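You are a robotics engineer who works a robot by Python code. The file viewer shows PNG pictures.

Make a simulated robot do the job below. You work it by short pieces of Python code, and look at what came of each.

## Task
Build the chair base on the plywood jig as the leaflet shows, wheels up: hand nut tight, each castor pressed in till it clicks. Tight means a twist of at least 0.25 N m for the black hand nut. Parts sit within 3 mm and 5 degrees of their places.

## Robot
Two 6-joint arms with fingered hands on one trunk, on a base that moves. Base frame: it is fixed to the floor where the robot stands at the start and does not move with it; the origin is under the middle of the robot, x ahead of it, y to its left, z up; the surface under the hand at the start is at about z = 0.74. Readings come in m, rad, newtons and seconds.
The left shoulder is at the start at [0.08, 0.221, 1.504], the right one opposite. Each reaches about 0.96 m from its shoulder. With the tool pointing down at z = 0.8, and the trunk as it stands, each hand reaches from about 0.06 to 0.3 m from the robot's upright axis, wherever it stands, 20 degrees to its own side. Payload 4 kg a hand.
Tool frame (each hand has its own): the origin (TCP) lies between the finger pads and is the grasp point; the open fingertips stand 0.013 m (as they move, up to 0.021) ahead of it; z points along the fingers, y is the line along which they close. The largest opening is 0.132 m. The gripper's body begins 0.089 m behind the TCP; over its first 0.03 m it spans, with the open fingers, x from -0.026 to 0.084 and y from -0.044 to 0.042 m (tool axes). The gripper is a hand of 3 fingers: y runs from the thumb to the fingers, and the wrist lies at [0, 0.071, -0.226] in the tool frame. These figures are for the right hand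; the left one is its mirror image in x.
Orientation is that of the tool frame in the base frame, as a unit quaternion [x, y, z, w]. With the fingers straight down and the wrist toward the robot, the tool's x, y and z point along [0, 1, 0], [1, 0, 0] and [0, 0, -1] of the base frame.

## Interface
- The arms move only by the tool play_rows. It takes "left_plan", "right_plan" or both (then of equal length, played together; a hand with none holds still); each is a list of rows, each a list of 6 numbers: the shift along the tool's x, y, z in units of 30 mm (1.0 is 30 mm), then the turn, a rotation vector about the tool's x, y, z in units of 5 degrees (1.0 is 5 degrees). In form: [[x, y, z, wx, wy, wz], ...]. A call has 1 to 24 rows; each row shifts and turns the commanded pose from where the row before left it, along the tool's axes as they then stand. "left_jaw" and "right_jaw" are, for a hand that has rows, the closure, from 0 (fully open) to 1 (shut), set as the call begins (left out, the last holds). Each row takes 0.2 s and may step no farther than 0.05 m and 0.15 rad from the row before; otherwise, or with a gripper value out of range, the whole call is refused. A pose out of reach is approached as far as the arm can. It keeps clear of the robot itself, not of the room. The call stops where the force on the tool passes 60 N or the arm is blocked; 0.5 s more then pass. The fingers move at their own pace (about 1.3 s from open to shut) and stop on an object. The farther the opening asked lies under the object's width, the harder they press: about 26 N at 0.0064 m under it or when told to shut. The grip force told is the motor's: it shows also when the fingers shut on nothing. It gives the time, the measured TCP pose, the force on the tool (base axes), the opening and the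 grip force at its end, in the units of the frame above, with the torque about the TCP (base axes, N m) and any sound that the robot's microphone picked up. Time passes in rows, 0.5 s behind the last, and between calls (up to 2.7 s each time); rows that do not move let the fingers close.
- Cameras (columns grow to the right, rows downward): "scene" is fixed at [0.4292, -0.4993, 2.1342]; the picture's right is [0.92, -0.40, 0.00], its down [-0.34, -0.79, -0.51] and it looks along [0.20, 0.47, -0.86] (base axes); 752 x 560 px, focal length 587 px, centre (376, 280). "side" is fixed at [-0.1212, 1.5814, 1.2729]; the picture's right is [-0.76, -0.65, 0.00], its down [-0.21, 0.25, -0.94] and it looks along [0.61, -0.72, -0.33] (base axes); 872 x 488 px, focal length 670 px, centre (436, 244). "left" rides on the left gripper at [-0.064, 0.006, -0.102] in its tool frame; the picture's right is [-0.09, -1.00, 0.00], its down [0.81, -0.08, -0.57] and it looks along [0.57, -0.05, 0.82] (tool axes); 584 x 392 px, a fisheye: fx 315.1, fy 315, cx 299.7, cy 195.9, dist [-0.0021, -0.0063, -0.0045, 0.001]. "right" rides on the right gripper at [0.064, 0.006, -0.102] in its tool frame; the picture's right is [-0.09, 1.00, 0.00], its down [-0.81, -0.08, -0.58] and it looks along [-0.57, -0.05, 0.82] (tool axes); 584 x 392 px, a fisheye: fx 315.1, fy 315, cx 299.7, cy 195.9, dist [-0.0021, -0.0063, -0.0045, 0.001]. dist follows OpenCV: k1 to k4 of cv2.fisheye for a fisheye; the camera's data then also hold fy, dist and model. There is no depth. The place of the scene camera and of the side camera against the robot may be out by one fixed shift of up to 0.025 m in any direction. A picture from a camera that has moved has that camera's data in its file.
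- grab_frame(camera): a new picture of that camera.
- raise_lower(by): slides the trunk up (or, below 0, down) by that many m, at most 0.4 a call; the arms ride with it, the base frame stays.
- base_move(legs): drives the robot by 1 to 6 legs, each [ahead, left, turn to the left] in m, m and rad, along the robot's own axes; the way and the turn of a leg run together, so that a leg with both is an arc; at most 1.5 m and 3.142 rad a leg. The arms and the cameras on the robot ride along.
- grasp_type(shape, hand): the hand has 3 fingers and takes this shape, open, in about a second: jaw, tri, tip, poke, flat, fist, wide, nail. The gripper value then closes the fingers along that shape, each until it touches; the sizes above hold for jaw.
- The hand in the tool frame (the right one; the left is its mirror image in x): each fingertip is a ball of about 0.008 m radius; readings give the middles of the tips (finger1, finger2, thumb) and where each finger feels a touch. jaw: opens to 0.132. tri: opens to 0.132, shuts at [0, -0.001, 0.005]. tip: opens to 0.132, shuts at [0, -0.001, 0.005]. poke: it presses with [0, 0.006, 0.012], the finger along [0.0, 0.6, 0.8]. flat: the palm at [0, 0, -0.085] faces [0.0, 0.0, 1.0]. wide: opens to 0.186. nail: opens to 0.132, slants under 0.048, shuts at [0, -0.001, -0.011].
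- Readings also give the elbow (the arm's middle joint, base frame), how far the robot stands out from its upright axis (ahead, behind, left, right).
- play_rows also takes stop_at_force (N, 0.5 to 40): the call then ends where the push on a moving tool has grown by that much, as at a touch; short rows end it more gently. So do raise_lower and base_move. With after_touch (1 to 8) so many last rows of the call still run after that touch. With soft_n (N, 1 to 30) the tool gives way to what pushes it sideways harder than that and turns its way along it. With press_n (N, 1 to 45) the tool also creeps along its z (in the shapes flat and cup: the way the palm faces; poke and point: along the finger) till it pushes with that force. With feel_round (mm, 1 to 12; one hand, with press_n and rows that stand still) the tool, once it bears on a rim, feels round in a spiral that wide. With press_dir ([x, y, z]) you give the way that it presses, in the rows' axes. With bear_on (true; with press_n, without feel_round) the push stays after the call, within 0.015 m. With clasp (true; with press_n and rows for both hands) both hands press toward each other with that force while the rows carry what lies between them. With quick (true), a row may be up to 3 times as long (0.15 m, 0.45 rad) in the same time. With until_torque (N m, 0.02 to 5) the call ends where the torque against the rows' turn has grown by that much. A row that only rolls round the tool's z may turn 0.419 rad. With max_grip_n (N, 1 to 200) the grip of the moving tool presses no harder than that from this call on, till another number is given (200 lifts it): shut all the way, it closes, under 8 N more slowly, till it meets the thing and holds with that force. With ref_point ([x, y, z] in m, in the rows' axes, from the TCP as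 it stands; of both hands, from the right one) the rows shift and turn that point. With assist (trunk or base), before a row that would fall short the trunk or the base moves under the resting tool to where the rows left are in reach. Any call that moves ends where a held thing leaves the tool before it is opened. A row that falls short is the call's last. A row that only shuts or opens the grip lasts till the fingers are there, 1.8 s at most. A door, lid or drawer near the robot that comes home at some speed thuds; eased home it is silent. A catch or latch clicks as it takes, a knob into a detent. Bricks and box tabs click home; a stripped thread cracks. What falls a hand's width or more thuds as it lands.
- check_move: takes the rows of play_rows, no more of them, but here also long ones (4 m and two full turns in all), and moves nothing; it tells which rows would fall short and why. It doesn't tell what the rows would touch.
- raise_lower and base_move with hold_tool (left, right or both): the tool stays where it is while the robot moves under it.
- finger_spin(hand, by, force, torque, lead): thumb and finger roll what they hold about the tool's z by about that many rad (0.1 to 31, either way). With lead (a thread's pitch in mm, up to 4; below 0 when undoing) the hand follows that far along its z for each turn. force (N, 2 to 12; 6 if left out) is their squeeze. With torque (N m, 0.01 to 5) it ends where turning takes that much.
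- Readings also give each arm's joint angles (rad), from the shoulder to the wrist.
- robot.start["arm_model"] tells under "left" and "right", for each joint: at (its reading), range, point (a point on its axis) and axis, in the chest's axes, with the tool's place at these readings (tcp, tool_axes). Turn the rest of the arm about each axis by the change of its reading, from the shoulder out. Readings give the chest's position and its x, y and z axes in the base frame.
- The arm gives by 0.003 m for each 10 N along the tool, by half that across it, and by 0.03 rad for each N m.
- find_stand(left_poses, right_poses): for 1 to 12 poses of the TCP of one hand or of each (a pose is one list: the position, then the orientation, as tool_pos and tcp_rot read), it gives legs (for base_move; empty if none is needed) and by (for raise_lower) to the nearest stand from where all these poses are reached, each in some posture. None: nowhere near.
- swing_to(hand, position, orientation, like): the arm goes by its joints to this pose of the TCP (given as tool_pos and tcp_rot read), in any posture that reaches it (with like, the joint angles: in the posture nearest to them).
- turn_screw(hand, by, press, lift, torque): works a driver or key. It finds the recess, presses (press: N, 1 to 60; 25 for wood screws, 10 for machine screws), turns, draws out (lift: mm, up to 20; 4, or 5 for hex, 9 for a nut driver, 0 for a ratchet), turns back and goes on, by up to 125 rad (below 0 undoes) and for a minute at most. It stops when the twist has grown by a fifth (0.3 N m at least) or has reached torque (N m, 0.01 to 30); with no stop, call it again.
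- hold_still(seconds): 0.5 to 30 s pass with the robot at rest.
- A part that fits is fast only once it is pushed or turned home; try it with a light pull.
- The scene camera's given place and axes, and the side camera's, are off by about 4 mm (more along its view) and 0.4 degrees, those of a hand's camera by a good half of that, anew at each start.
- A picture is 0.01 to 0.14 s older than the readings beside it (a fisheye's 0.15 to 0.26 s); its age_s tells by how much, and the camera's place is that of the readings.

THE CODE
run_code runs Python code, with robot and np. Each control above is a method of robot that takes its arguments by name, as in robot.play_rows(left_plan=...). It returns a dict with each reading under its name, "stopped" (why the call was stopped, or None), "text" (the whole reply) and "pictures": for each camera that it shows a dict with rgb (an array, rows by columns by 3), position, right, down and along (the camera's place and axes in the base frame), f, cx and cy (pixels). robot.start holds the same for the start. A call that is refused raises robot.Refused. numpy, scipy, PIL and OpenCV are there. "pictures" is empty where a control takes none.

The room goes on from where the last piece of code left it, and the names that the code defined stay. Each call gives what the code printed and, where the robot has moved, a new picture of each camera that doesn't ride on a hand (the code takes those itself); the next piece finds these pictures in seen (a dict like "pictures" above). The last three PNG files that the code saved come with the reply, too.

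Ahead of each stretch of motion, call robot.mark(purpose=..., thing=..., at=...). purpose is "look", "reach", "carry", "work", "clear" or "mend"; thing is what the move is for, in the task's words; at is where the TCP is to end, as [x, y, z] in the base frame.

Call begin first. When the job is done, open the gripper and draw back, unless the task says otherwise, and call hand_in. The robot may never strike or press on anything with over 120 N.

Request:
begin()

```text
The code runs in /workdir/runs/start0.
clock: 0.0
left_tool_pos: [0.7289, 0.2214, 0.9727]
left_tcp_rot: [0.685, 0.686, 0.174, 0.174]
left_force: [0.3, 0.5, 0.6]
left_torque: [-0.03, -0.04, -0.02]
left_gripper_width: 0.1321
left_grip_force: 0.1
left_shape: jaw
left_fingertips: [[-0.0117, 0.0738, 0.005], [0.0121, 0.0736, 0.0053], [-0.0004, -0.0747, 0.0039]]
left_joint angles: [0.0, 0.639, 0.0, 0.99, 0.0, -1.826, 0.0]
left_elbow: [0.3335, 0.2205, 1.2251]
right_tool_pos: [0.653, -0.1969, 0.9526]
right_tcp_rot: [0.707, 0.707, -0.001, -0.001]
right_force: [-0.7, 0.3, 0.4]
right_torque: [-0.02, 0.02, 0.0]
right_gripper_width: 0.1322
right_grip_force: 0.0
right_shape: jaw
right_fingertips: [[0.0125, 0.0737, 0.0057], [-0.012, 0.0741, 0.005], [-0.0001, -0.0753, 0.0043]]
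right_joint angles: [-0.037, 0.899, 0.0, 0.431, 0.026, -2.023, 0.04]
right_elbow: [0.3989, -0.2084, 1.299]
trunk travel left (down, up): [-0.756, 0.084]
robot x, y, heading: [0.001, -0.0009, 0.006]
stands out: [0.807, 0.29, 0.293, 0.295]
chest position: [0.0058, 0.0004, 1.5041]
chest axes: [[1.0, 0.0, -0.0038], [0.0, 1.0, -0.0001], [0.0038, 0.0001, 1.0]]
at 0 s; pictures: scene, side
```

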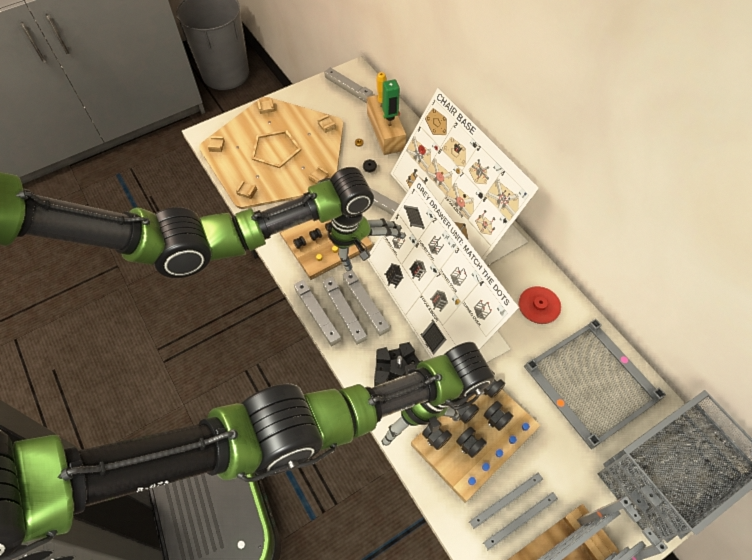

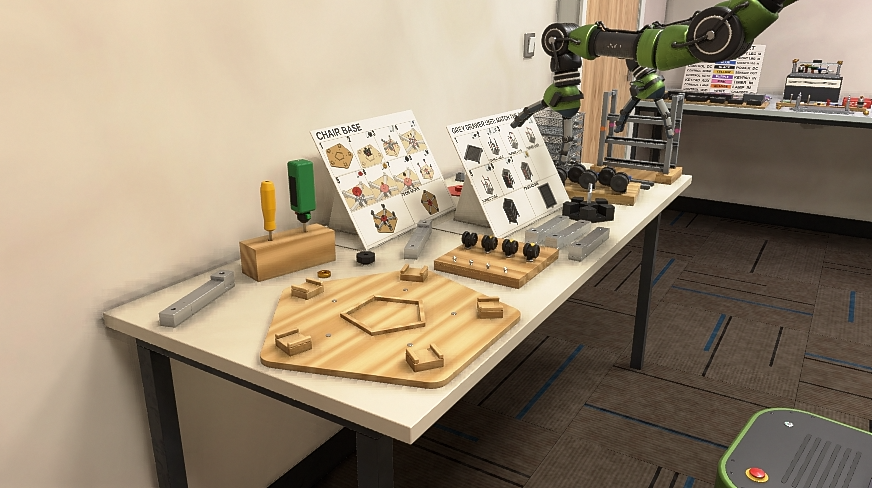

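```python
from PIL import Image
import numpy as np, cv2
print(robot.start.keys())
P={}
for c in ['scene','side','left','right']:
    r=robot.grab_frame(camera=c)
    P[c]=r['pictures'][c]
    print(c,{k:v for k,v in P[c].items() if k!='rgb'})
def save(img,name,box=None,s=1):
    im=Image.fromarray(img)
    if box: im=im.crop(box)
    if s!=1: im=im.resize((int(im.width*s),int(im.height*s)),Image.LANCZOS)
    im.save(name)
save(P['left']['rgb'],'l.png',s=2)
save(P['right']['rgb'],'r.png',s=2)
save(P['scene']['rgb'],'s.png',box=(380,70,560,270),s=6)
print(robot.start['arm_model'])
```

```text
dict_keys(['stopped', 'text', 'clock', 'left_tool_pos', 'left_tcp_rot', 'left_force', 'left_torque', 'left_gripper_width', 'left_grip_force', 'left_shape', 'left_fingertips', 'left_joint angles', 'left_elbow', 'right_tool_pos', 'right_tcp_rot', 'right_force', 'right_torque', 'right_gripper_width', 'right_grip_force', 'right_shape', 'right_fingertips', 'right_joint angles', 'right_elbow', 'trunk travel left (down, up)', 'robot x, y, heading', 'stands out', 'chest position', 'chest axes', 'pictures', 'arm_model'])
scene {'position': array([ 0.4292, -0.4993,  2.1342]), 'right': array([ 0.9187, -0.395 ,  0.    ]), 'down': array([-0.3392, -0.7887, -0.5127]), 'along': array([ 0.2025,  0.471 , -0.8586]), 'f': 586.8, 'cx': 376.0, 'cy': 280.0, 'age_s': 0.087}
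side {'position': array([-0.1212,  1.5814,  1.2729]), 'right': array([-0.7596, -0.6503,  0.    ]), 'down': array([-0.215 ,  0.2511, -0.9438]), 'along': array([ 0.6138, -0.7169, -0.3306]), 'f': 670.4, 'cx': 436.0, 'cy': 244.0, 'age_s': 0.11}
left {'position': array([0.6835, 0.1588, 1.0647]), 'right': array([-0.8739, -0.0929, -0.4771]), 'down': array([-0.3426,  0.8141,  0.4689]), 'along': array([ 0.3449,  0.5733, -0.7433]), 'f': 315.1, 'cx': 299.7, 'cy': 195.9, 'fy': 315.0, 'dist': array([-0.0021, -0.0063, -0.0045,  0.001 ]), 'model': 'fisheye', 'age_s': 0.234}
right {'position': array([ 0.66  , -0.1338,  1.0542]), 'right': array([ 0.9957, -0.0924, -0.0023]), 'down': array([-0.0742, -0.8148,  0.575 ]), 'along': array([-0.055 , -0.5724, -0.8182]), 'f': 315.1, 'cx': 299.7, 'cy': 195.9, 'fy': 315.0, 'dist': array([-0.0021, -0.0063, -0.0045,  0.001 ]), 'model': 'fisheye', 'age_s': 0.194}
{'left': {'at': [0.0, 0.63931, 0.0, 0.98995, -0.00017, -1.82474, -0.0007], 'range': [[-1.8675, 1.8675], [-1.15192, 2.16421], [0.0, 0.0], [0.03491, 2.56563], [-2.86234, 2.86234], [-2.00713, 2.00713], [-3.00197, 3.00197]], 'point': [[0.0738, 0.2207, 0.1041], [0.0742, 0.2207, 0.0004], [0.1417, 0.2207, -0.0896], [0.3295, 0.2207, -0.2768], [0.4411, 0.2207, -0.3079], [0.6732, 0.2207, -0.2934], [0.6599, 0.2207, -0.3621]], 'axis': [[-0.0038, -0.0001, 1.0], [-0.0001, -1.0, -0.0001], [0.0, 0.0, 0.0], [-0.0001, -1.0, -0.0001], [-0.9981, 0.0001, -0.0624], [0.0, -1.0, -0.0003], [0.1904, -0.0003, 0.9817]], 'slides': [False, False, False, False, False, False, False], 'tcp': [0.7208, 0.2207, -0.525], 'tool_axes': [[0.0007, 1.0, 0.0002], [0.8744, -0.0007, 0.4852], [0.4852, -0.0002, -0.8744]]}, 'right': {'at': [-0.03718, 0.89797, 0.0, 0.43022, 0.02653, -2.02371, 0.04014], 'range': [[-1.8675, 1.8675], [-1.15192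, 2.16421], [0.0, 0.0], [0.03491, 2.56563], [-2.86234, 2.86234], [-2.00713, 2.00713], [-3.00197, 3.00197]], 'point': [[0.0738, -0.221, 0.104], [0.0742, -0.221, 0.0004], [0.1624, -0.2177, -0.0694], [0.3917, -0.2091, -0.2024], [0.489, -0.2055, -0.2651], [0.7148, -0.1971, -0.3201], [0.6702, -0.1971, -0.374]], 'axis': [[0.0038, 0.0001, -1.0], [0.0372, -0.9993, 0.0001], [0.0, 0.0, 0.0], [0.0372, -0.9993, 0.0001], [0.971, 0.0361, -0.2364], [0.0309, -0.9992, -0.0256], [-0.6381, 0.0, -0.77]], 'slides': [False, False, False, False, False, False, False], 'tcp': [0.6455, -0.1971, -0.5461], 'tool_axes': [[0.0, 1.0, 0.0], [1.0, 0.0, 0.0061], [0.0061, 0.0, -1.0]]}}
at 0 s; pictures: l.png, r.png, s.png
```

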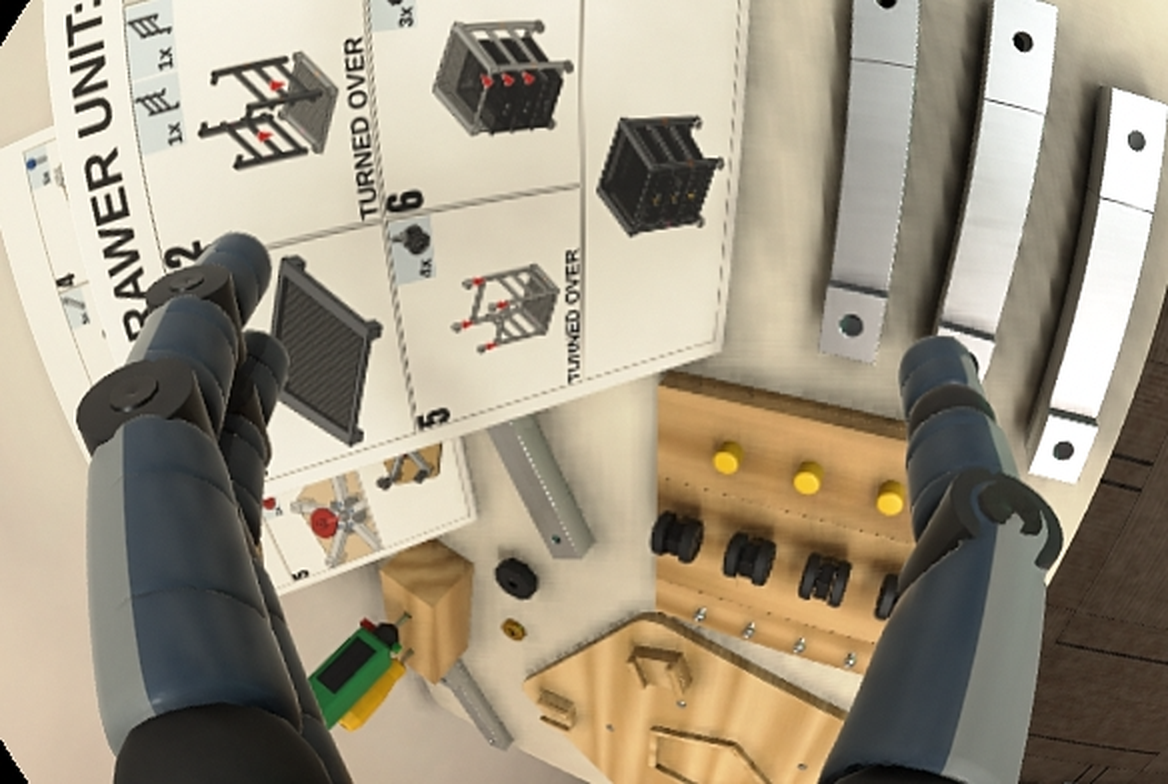

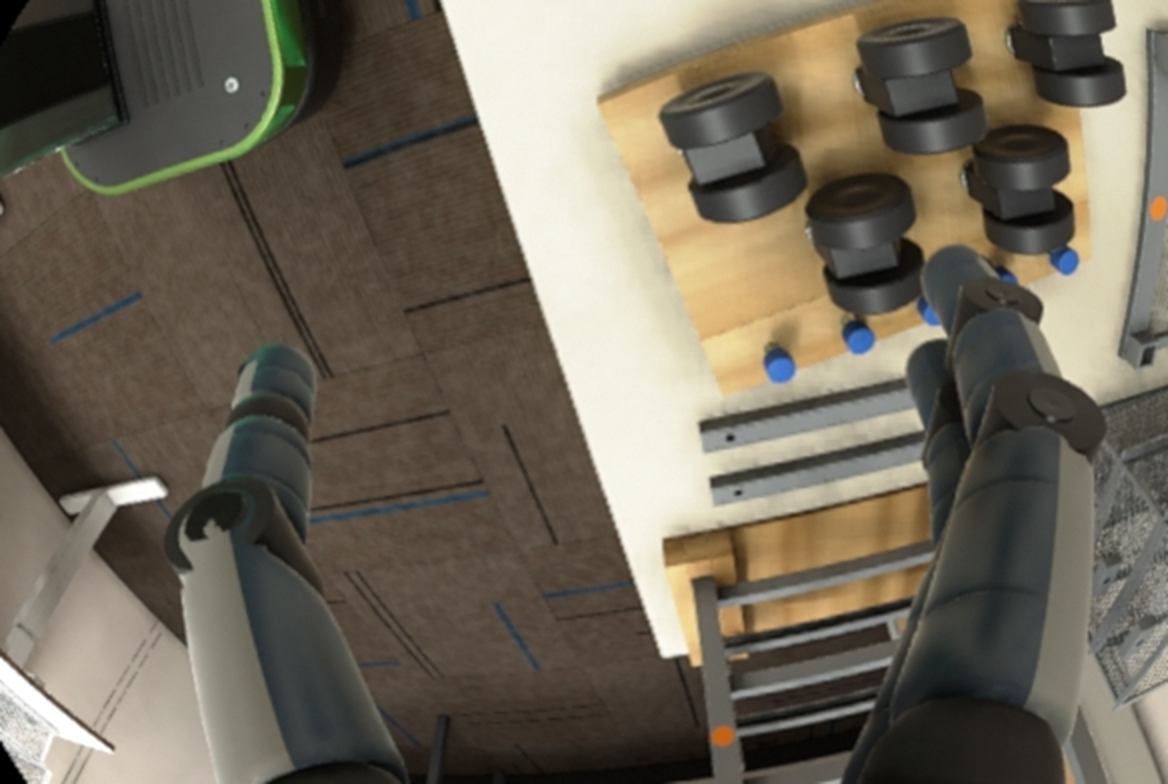

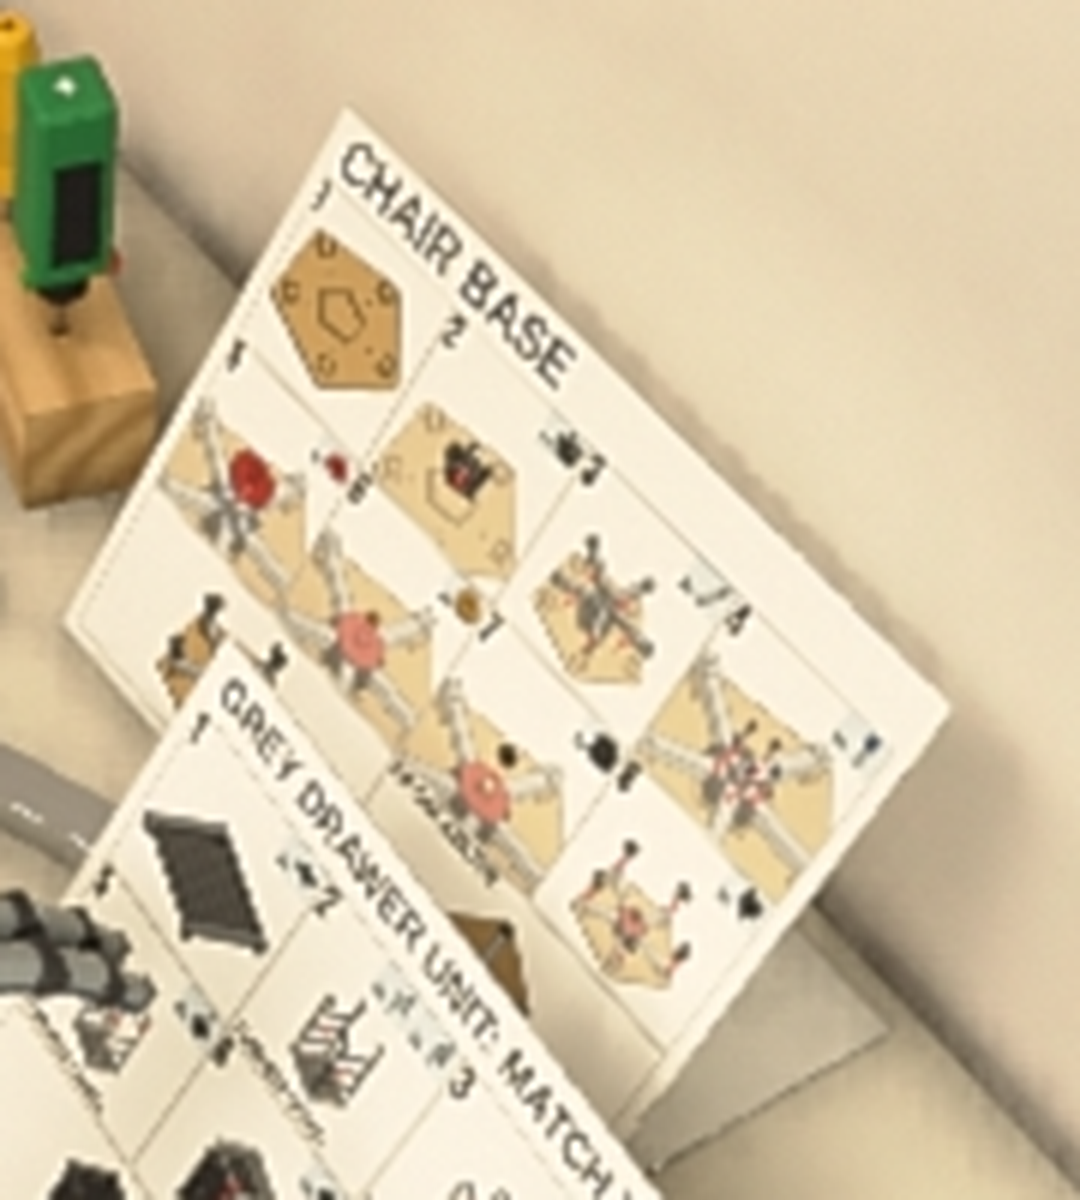

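```python
def stack(c,n=8):
    ims=[robot.grab_frame(camera=c)['pictures'][c] for i in range(n)]
    p=dict(ims[-1]); p['rgb']=np.mean([i['rgb'].astype(float) for i in ims],0).round().astype(np.uint8)
    return p
S0=stack('scene'); D0=stack('side')
save(D0['rgb'],'a.png',box=(300,100,470,260),s=7)
save(S0['rgb'],'b.png',box=(170,40,430,300),s=4.5)
save(S0['rgb'],'c.png',box=(270,250,580,520),s=4)
```

```text
at 0 s; pictures: a.png, b.png, c.png
```

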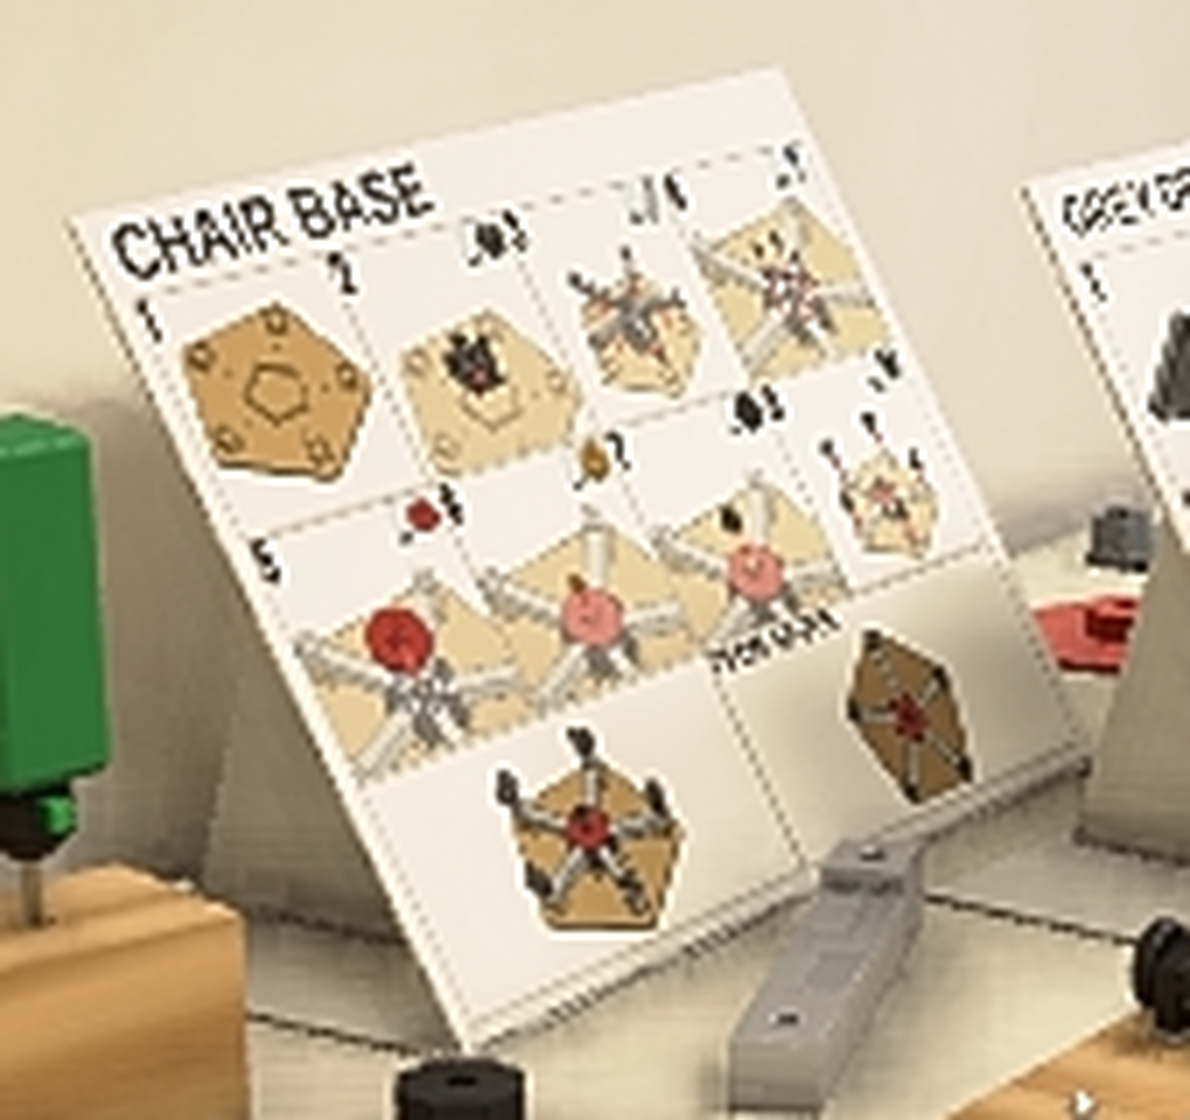

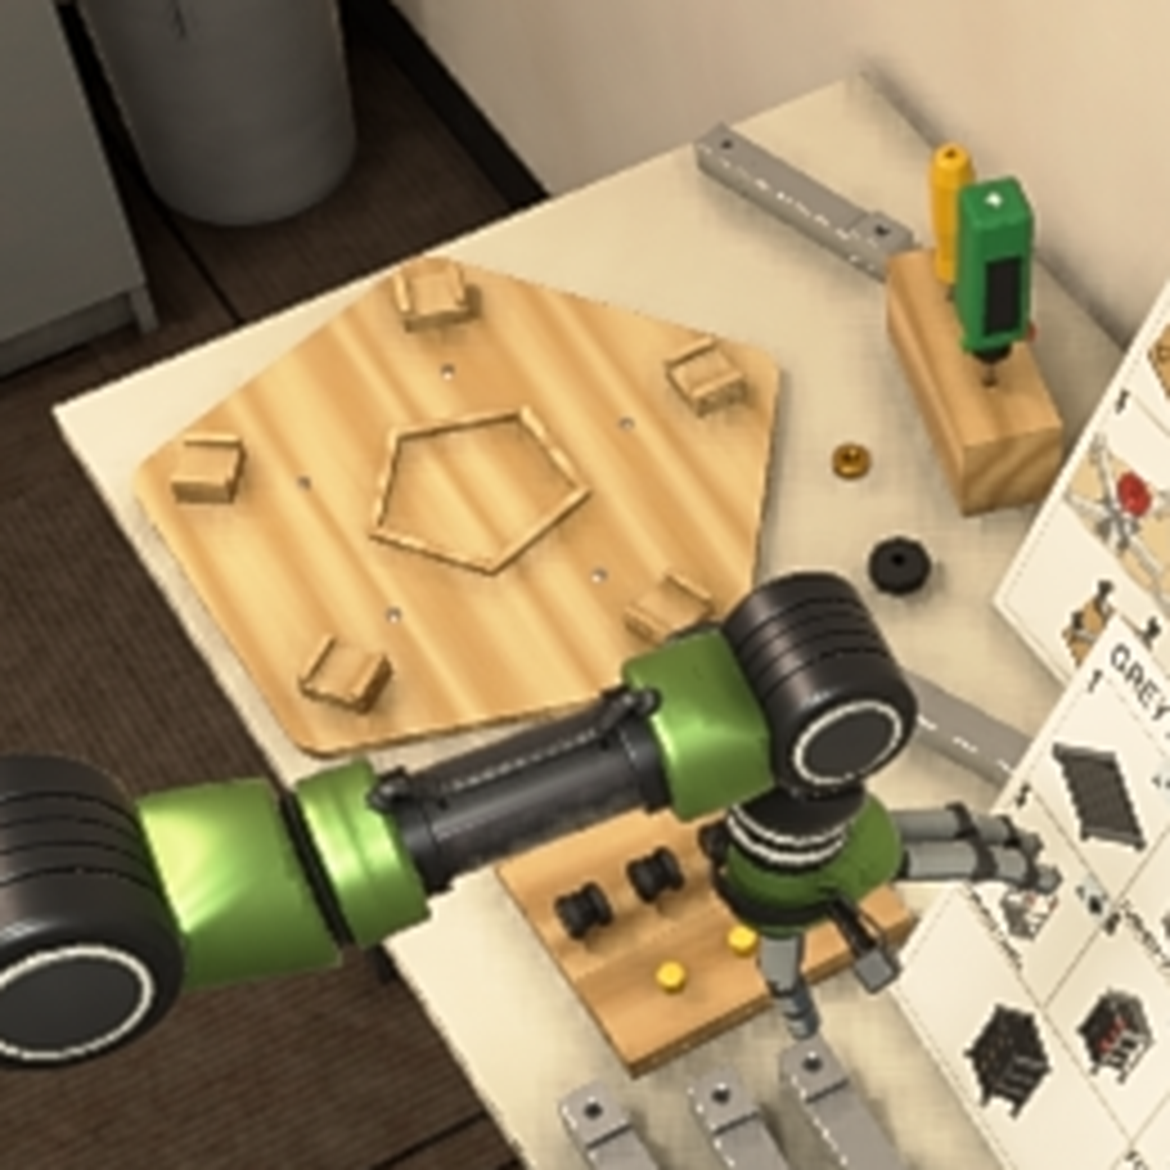

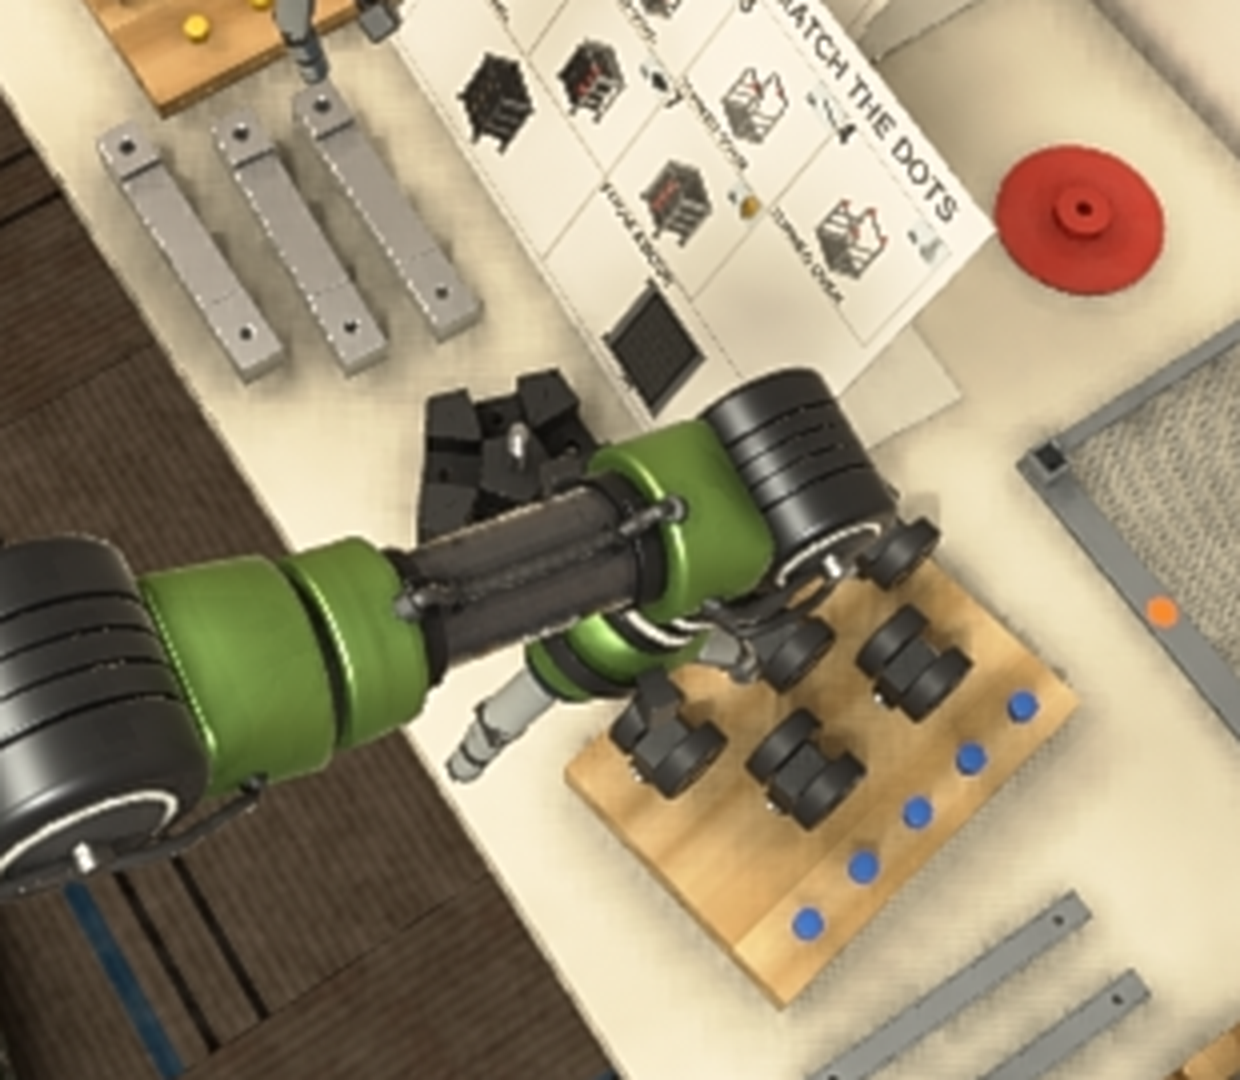

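```python
save(D0['rgb'],'a.png',box=(240,240,540,400),s=4.5)
save(D0['rgb'],'b.png',box=(500,130,700,290),s=6.5)
save(D0['rgb'],'c.png',box=(140,190,460,340),s=4.5)
```

```text
at 0 s; pictures: a.png, b.png, c.png
```

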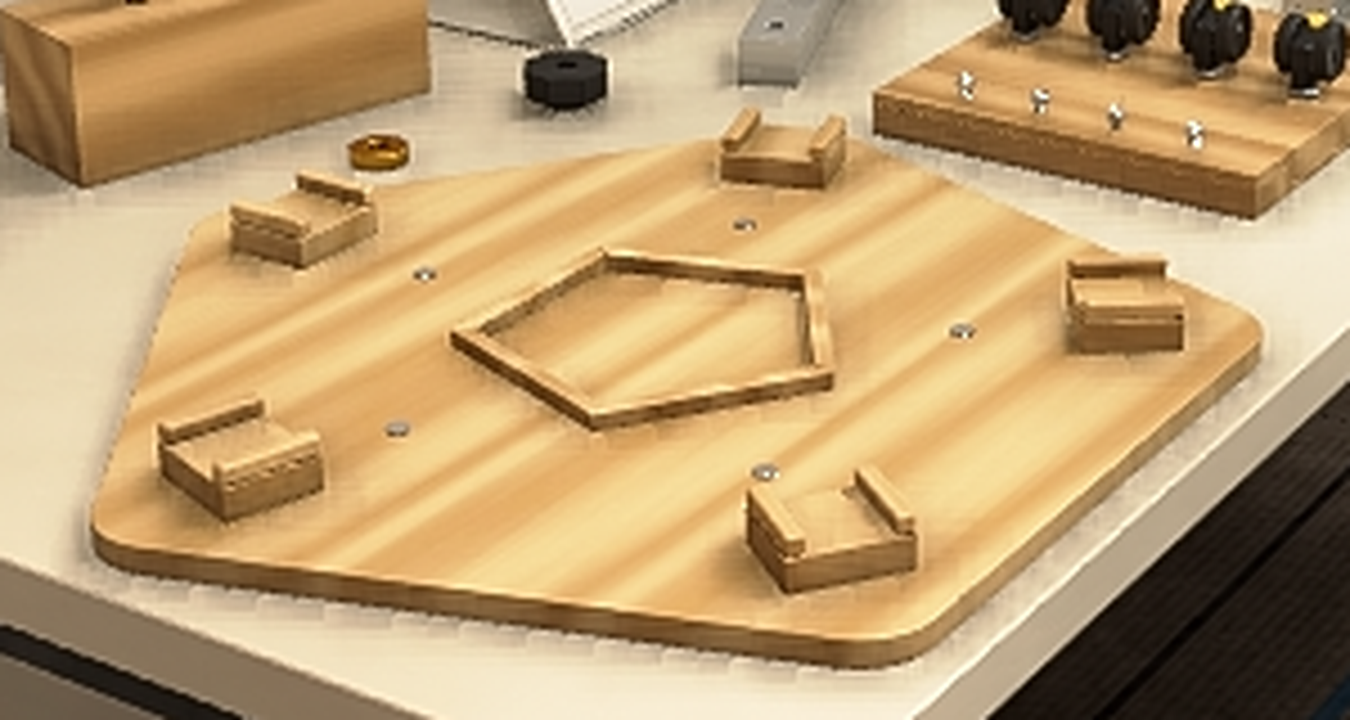

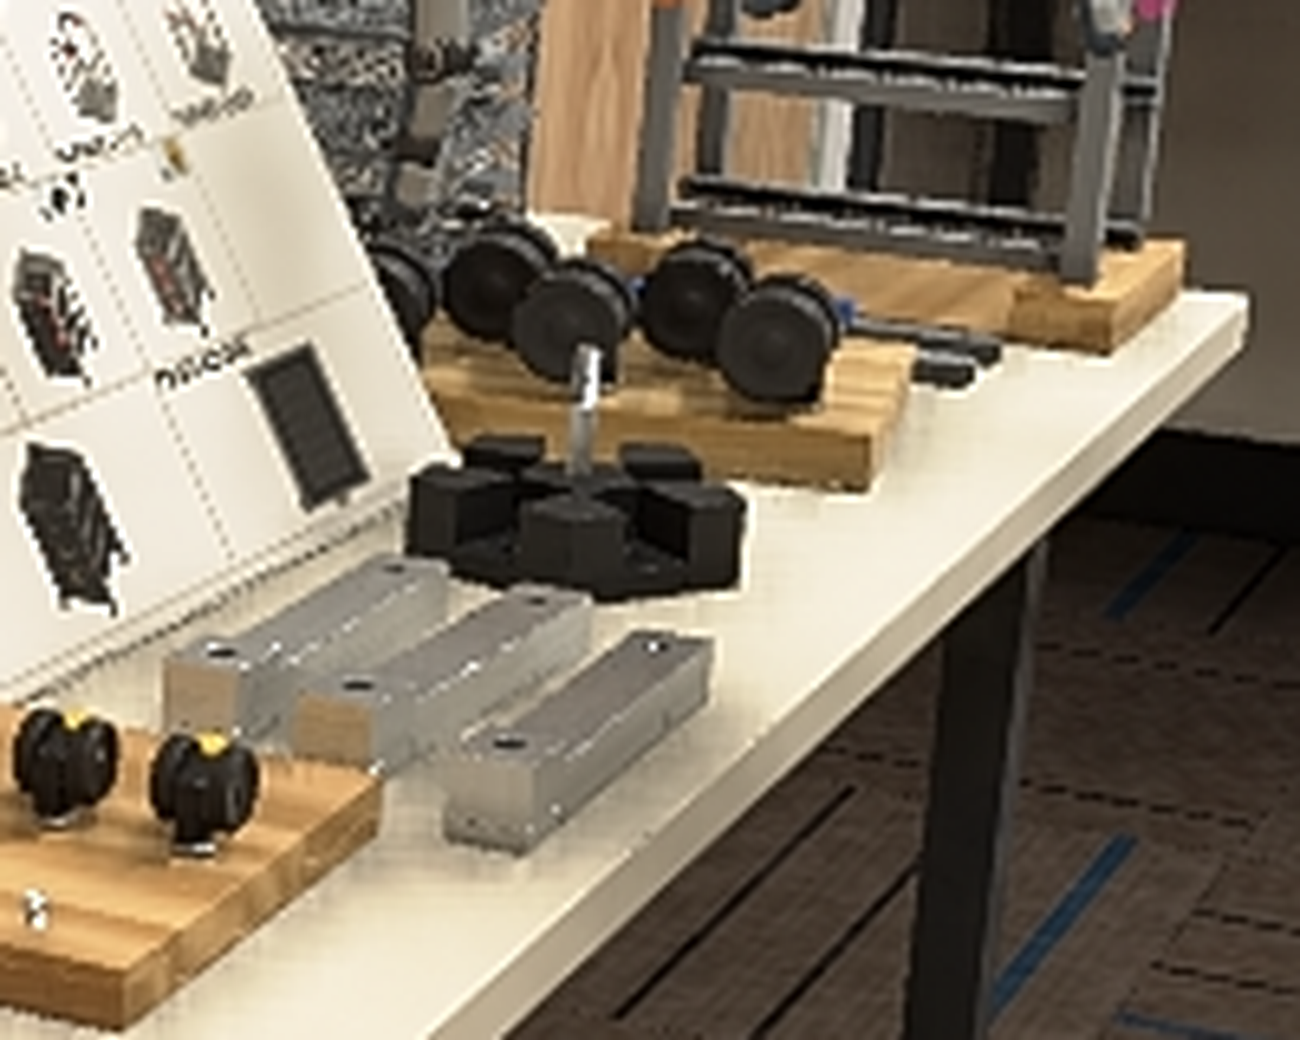

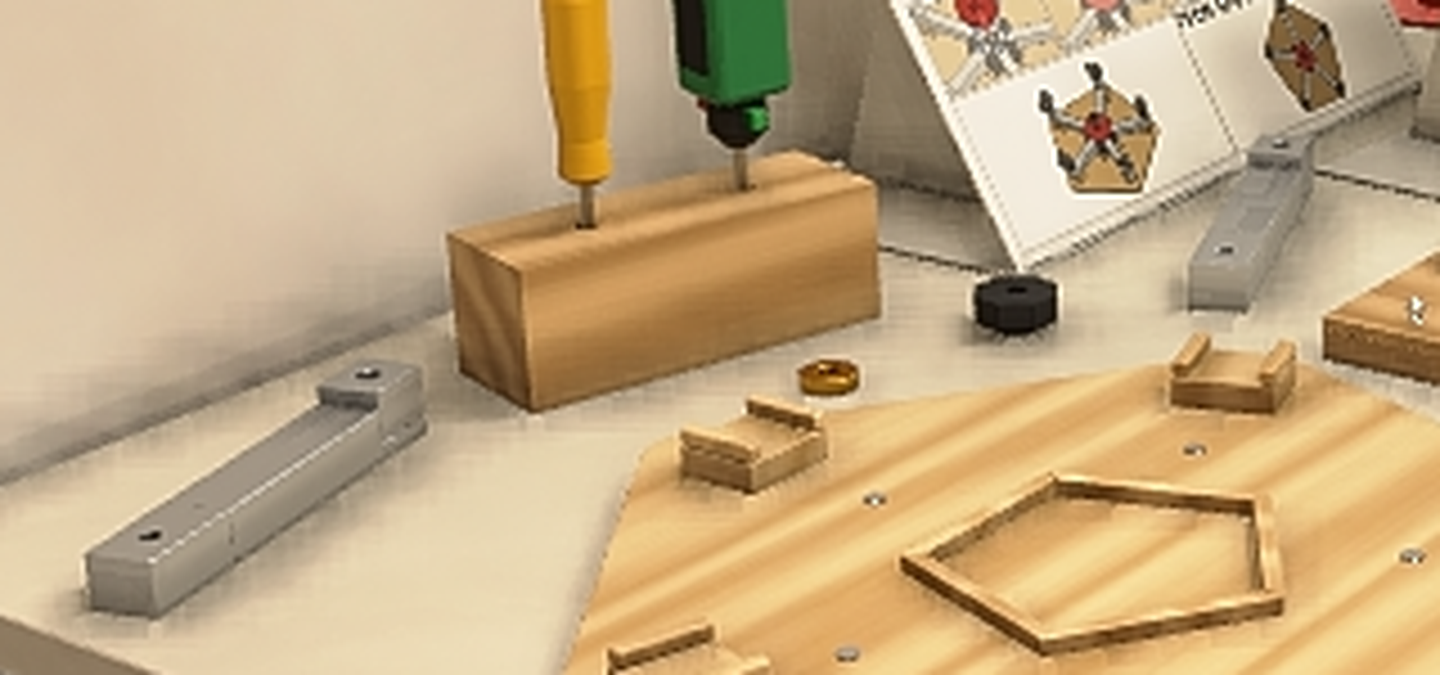

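```python
from scipy.spatial.transform import Rotation as Rot
from scipy.optimize import least_squares
np.set_printoptions(precision=4,suppress=True,linewidth=150)
def ray(p,u,v):
    # u,v continuous coordinates (pixel edges at integers)
    if p.get('model')=='fisheye':
        x=(u-p['cx'])/p['f']; y=(v-p['cy'])/p['fy']; rd=np.hypot(x,y); th=rd; k=p['dist']
        for i in range(20): th=rd/(1+k[0]*th**2+k[1]*th**4+k[2]*th**6+k[3]*th**8)
        s=np.sin(th)/max(rd,1e-9); d=np.array([x*s,y*s,np.cos(th)])
    else:
        d=np.array([(u-p['cx'])/p['f'],(v-p['cy'])/p['f'],1.]); d/=np.linalg.norm(d)
    d=d[0]*np.array(p['right'])+d[1]*np.array(p['down'])+d[2]*np.array(p['along'])
    return np.array(p['position'],float),d/np.linalg.norm(d)
def proj(p,X):
    X=np.asarray(X,float); d=X-np.array(p['position'])
    x=d@np.array(p['right']); y=d@np.array(p['down']); z=d@np.array(p['along'])
    if p.get('model')=='fisheye':
        r=np.hypot(x,y); th=np.arctan2(r,z); k=p['dist']; td=th*(1+k[0]*th**2+k[1]*th**4+k[2]*th**6+k[3]*th**8)
        s=td/np.maximum(r,1e-9)
        return np.stack([p['cx']+p['f']*x*s,p['cy']+p['fy']*y*s],-1)
    return np.stack([p['cx']+p['f']*x/z,p['cy']+p['f']*y/z],-1)
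def onz(p,u,v,z):
    o,d=ray(p,u,v); return o+d*(z-o[2])/d[2]
def tri(*obs):
    A=np.zeros((3,3));b=np.zeros(3);R=[]
    for p,u,v in obs:
        o,d=ray(p,u,v); M=np.eye(3)-np.outer(d,d); A+=M; b+=M@o; R.append((o,M))
    X=np.linalg.solve(A,b); return X,np.array([np.linalg.norm(M@(X-o)) for o,M in R])
def cp(box,s,u,v): return (box[0]+u/s,box[1]+v/s)
sb=lambda u,v:(S0,)+cp((170,40),4.5,u,v)
sc=lambda u,v:(S0,)+cp((270,250),4,u,v)
da=lambda u,v:(D0,)+cp((240,240),4.5,u,v)
db=lambda u,v:(D0,)+cp((500,130),6.5,u,v)
dc=lambda u,v:(D0,)+cp((140,190),4.5,u,v)
L0=P['left'];R0=P['right']
l2=lambda u,v:(L0,u/2,v/2)
r2=lambda u,v:(R0,u/2,v/2)
for n,o in dict(s1=(sb(626,423),da(425,273)),s2=(sb(599,575),da(744,224)),s3=(sb(393,614),da(961,330)),s4=(sb(304,482),da(765,471)),s5=(sb(447,372),da(398,428)),
  nut=(sb(899,558),da(567,65)),washer=(sb(851,457),da(379,145)),
  legA_in=(sb(725,145),dc(150,536)),legA_out=(sb(881,231),dc(368,373)),
  leg1o=(sc(127,147),db(508,743)),leg1i=(sc(246,333),db(655,646)),
  leg2o=(sc(240,133),db(357,685)),leg2i=(sc(350,327),db(537,601)),
  leg3o=(sc(322,105),db(222,652)),leg3i=(sc(442,292),db(394,568)),
  stud=(sc(517,432),db(588,348))).items():
    print(n,*tri(*o))
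print('with left')
for n,o in dict(leg1o=(sc(127,147),db(508,743),l2(1063,450)),leg1i=(sc(246,333),db(655,646),l2(1136,140)),leg2i=(sc(350,327),db(537,601),l2(1022,41)),leg3o=(sc(322,105),db(222,652),l2(850,325)),nut=(sb(899,558),da(567,65),l2(514,581)),legB_in=(dc(1225,250),l2(556,540))).items():
    print(n,*tri(*o))
    if len(o)==3:
        X=tri(*o[:2])[0]; print('   ',onz(*o[2],X[2])-X)
```

```text
s1 [0.7692 0.8358 0.7613] [0.0026 0.0026]
s2 [0.7044 0.711  0.7602] [0.0019 0.0019]
s3 [0.5649 0.7337 0.7605] [0.0014 0.0014]
s4 [0.5433 0.8725 0.7613] [0.0019 0.0019]
s5 [0.6689 0.9357 0.761 ] [0.0013 0.0013]
nut [0.8944 0.6357 0.7681] [0.0039 0.0039]
washer [0.9046 0.7459 0.7566] [0.0032 0.0032]
legA_in [0.9338 1.0645 0.775 ] [0.0024 0.0024]
legA_out [1.0027 0.9224 0.7829] [0.0026 0.0026]
leg1o [0.5572 0.3031 0.778 ] [0.0013 0.0013]
leg1i [0.5819 0.1476 0.7692] [0.0013 0.0013]
leg2o [0.6298 0.2828 0.7783] [0.002 0.002]
leg2i [0.6443 0.125  0.7689] [0.0019 0.0019]
leg3o [0.6881 0.2811 0.7782] [0.0025 0.0025]
leg3i [0.7083 0.1241 0.7695] [0.0023 0.0023]
stud [ 0.6995 -0.0085  0.8344] [0.0016 0.0016]
with left
leg1o [0.5574 0.3048 0.7782] [0.0014 0.0022 0.0021]
    [0.0007 0.0039 0.    ]
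leg1i [0.5816 0.1506 0.7688] [0.0025 0.0025 0.0031]
    [0.0003 0.0061 0.    ]
leg2i [0.6442 0.1284 0.7682] [0.0029 0.0035 0.0038]
    [0.0007 0.0072 0.    ]
leg3o [0.6877 0.2831 0.7788] [0.0027 0.0031 0.0023]
    [-0.0004  0.0048  0.    ]
nut [0.8923 0.6363 0.7665] [0.0062 0.002  0.0047]
    [-0.0089 -0.0067  0.    ]
legB_in [0.8421 0.5384 0.7723] [0.0001 0.0001]
at 0 s; pictures: none, as the robot has not moved
```

```python
import time
def ortho(p,xr,yr,z,res,grid=None,name=None,pts=None):
    # top view: up = +x, left = +y
    xs=np.arange(xr[1],xr[0],-res)-res/2; ys=np.arange(yr[1],yr[0],-res)-res/2
    X=np.stack(np.broadcast_arrays(xs[:,None],ys[None,:],z),-1).astype(float)
    uv=proj(p,X).astype(np.float32)-0.5
    im=cv2.remap(p['rgb'],uv[...,0],uv[...,1],cv2.INTER_CUBIC)
    if grid:
        ov=im.copy()
        for x in np.arange(np.ceil(xr[0]/grid)*grid,xr[1],grid):
            r=int(round((xr[1]-x)/res)); cv2.line(ov,(0,r),(im.shape[1],r),(0,255,255),1)
        for y in np.arange(np.ceil(yr[0]/grid)*grid,yr[1],grid):
            c=int(round((yr[1]-y)/res)); cv2.line(ov,(c,0),(c,im.shape[0]),(0,255,255),1)
        im=cv2.addWeighted(ov,0.35,im,0.65,0)
        for x in np.arange(np.ceil(xr[0]/grid)*grid,xr[1],grid):
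            r=int(round((xr[1]-x)/res)); cv2.putText(im,'%.3f'%x,(0,r-2),0,0.4,(255,0,255),1)
        for y in np.arange(np.ceil(yr[0]/grid)*grid,yr[1],grid):
            c=int(round((yr[1]-y)/res)); cv2.putText(im,'%.3f'%y,(c+2,12),0,0.4,(255,0,255),1)
    if pts is not None:
        for q in pts:
            cv2.drawMarker(im,(int(round((yr[1]-q[1])/res-.5)),int(round((xr[1]-q[0])/res-.5))),(255,0,0),cv2.MARKER_CROSS,9,1)
    if name: Image.fromarray(im).save(name)
    return im
_=ortho(S0,(0.1,1.3),(-0.6,1.25),0.75,0.0012,0.1,'a.png')
```

```text
at 0 s; pictures: a.png
```

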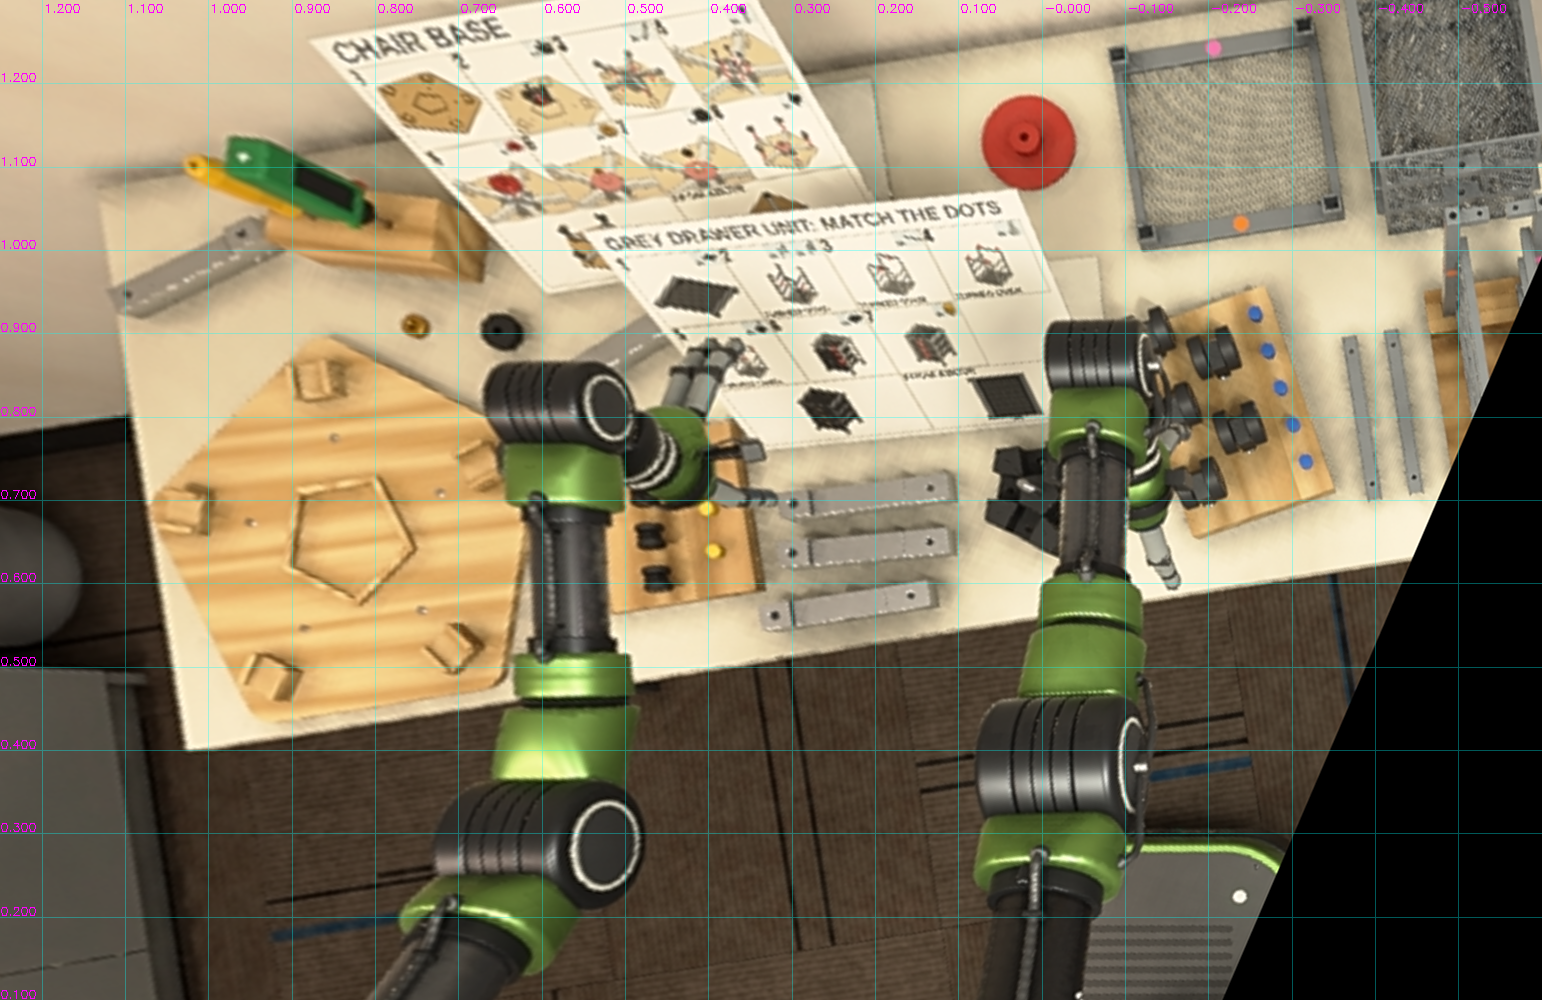

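```python
print('base dot',tri((S0,241,545),r2(231,85)))
for n,uv in dict(cab1=(203,113),cab2=(0,182),bin=(222,88)).items(): print(n,onz(S0,*uv,0.0))
print('table leg',onz(D0,637,368,0.0))
print('drawer leaflet TL',tri((S0,418,176.7),(D0,445.7,126.7)))
print('chair leaflet TL',tri((S0,380+345/6,70+105/6),(D0,300+68/7,100+215/7)))
print('chair leaflet TR',tri((S0,380+951/6,70+708/6),(D0,300+775/7,100+68/7)))
print('chair leaflet BL',tri((S0,380+63/6,70+622/6),(D0,300+468/7,100+1050/7)))
print('drawer BL',onz(S0,368.4,254.4,0.747),onz(*l2(722,352),0.747))
print('drawer TR',onz(S0,519.3,308,0.98))
print('green top',tri(sb(993,198),(D0,299,163)),'yellow top',tri(sb(952,153),(D0,267,183)))
print('table corner',tri(sb(52,407),(D0,411,431)),tri(sb(862,75),(D0,103,314)))
print('legB',onz(*dc(1225,250),0.772),onz(*dc(1280,144),0.781))
print('plate',onz(*sc(1083,208),0.775),onz(*sc(1080,220),0.752),onz(*sc(997,220),0.752),onz(*sc(1164,220),0.752))
for a,b in [((808,924),(779,366)),((863,867),(858,337)),((1021,706),(1064,260))]:
    print('pin',tri(sc(*a),r2(*b)))
save(S0['rgb'],'a.png',box=(0,300,330,560),s=4)
save(D0['rgb'],'b.png',box=(500,0,872,200),s=4)
save(D0['rgb'],'c.png',box=(420,190,520,270),s=10)
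```

```text
base dot (array([ 0.1471, -0.1398,  0.2441]), array([0.003, 0.003]))
cab1 [0.5136 1.932  0.    ]
cab2 [-0.4806  1.8636  0.    ]
bin [0.6528 2.0732 0.    ]
table leg [ 0.7514 -0.5993  0.    ]
drawer leaflet TL (array([0.9064, 0.3492, 1.0097]), array([0.003, 0.003]))
chair leaflet TL (array([1.0903, 0.6121, 1.0149]), array([0.0039, 0.0039]))
chair leaflet TR (array([1.1607, 0.1972, 1.0115]), array([0.0042, 0.0042]))
chair leaflet BL (array([0.9428, 0.5869, 0.7535]), array([0.0036, 0.0036]))
drawer BL [0.7699 0.3476 0.747 ] [0.7547 0.3429 0.747 ]
drawer TR [ 0.966 -0.059  0.98 ]
green top (array([0.998 , 0.7204, 0.972 ]), array([0.0045, 0.0045])) yellow top (array([1.0042, 0.7999, 0.9436]), array([0.0051, 0.0051]))
table corner (array([0.3978, 1.0294, 0.7465]), array([0.0024, 0.0024])) (array([1.0729, 1.13  , 0.7467]), array([0.0029, 0.0029]))
legB [0.8425 0.5379 0.772 ] [0.9196 0.4093 0.781 ]
plate [1.1224 0.0125 0.775 ] [1.1275 0.0141 0.752 ] [1.0765 0.036  0.752 ] [ 1.1791 -0.0081  0.752 ]
pin (array([ 0.7396, -0.3204,  0.7758]), array([0.0003, 0.0003]))
pin (array([ 0.7832, -0.3051,  0.7761]), array([0., 0.]))
pin (array([ 0.9131, -0.2601,  0.7777]), array([0.0007, 0.0007]))
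at 0 s; pictures: a.png, b.png, c.png
```

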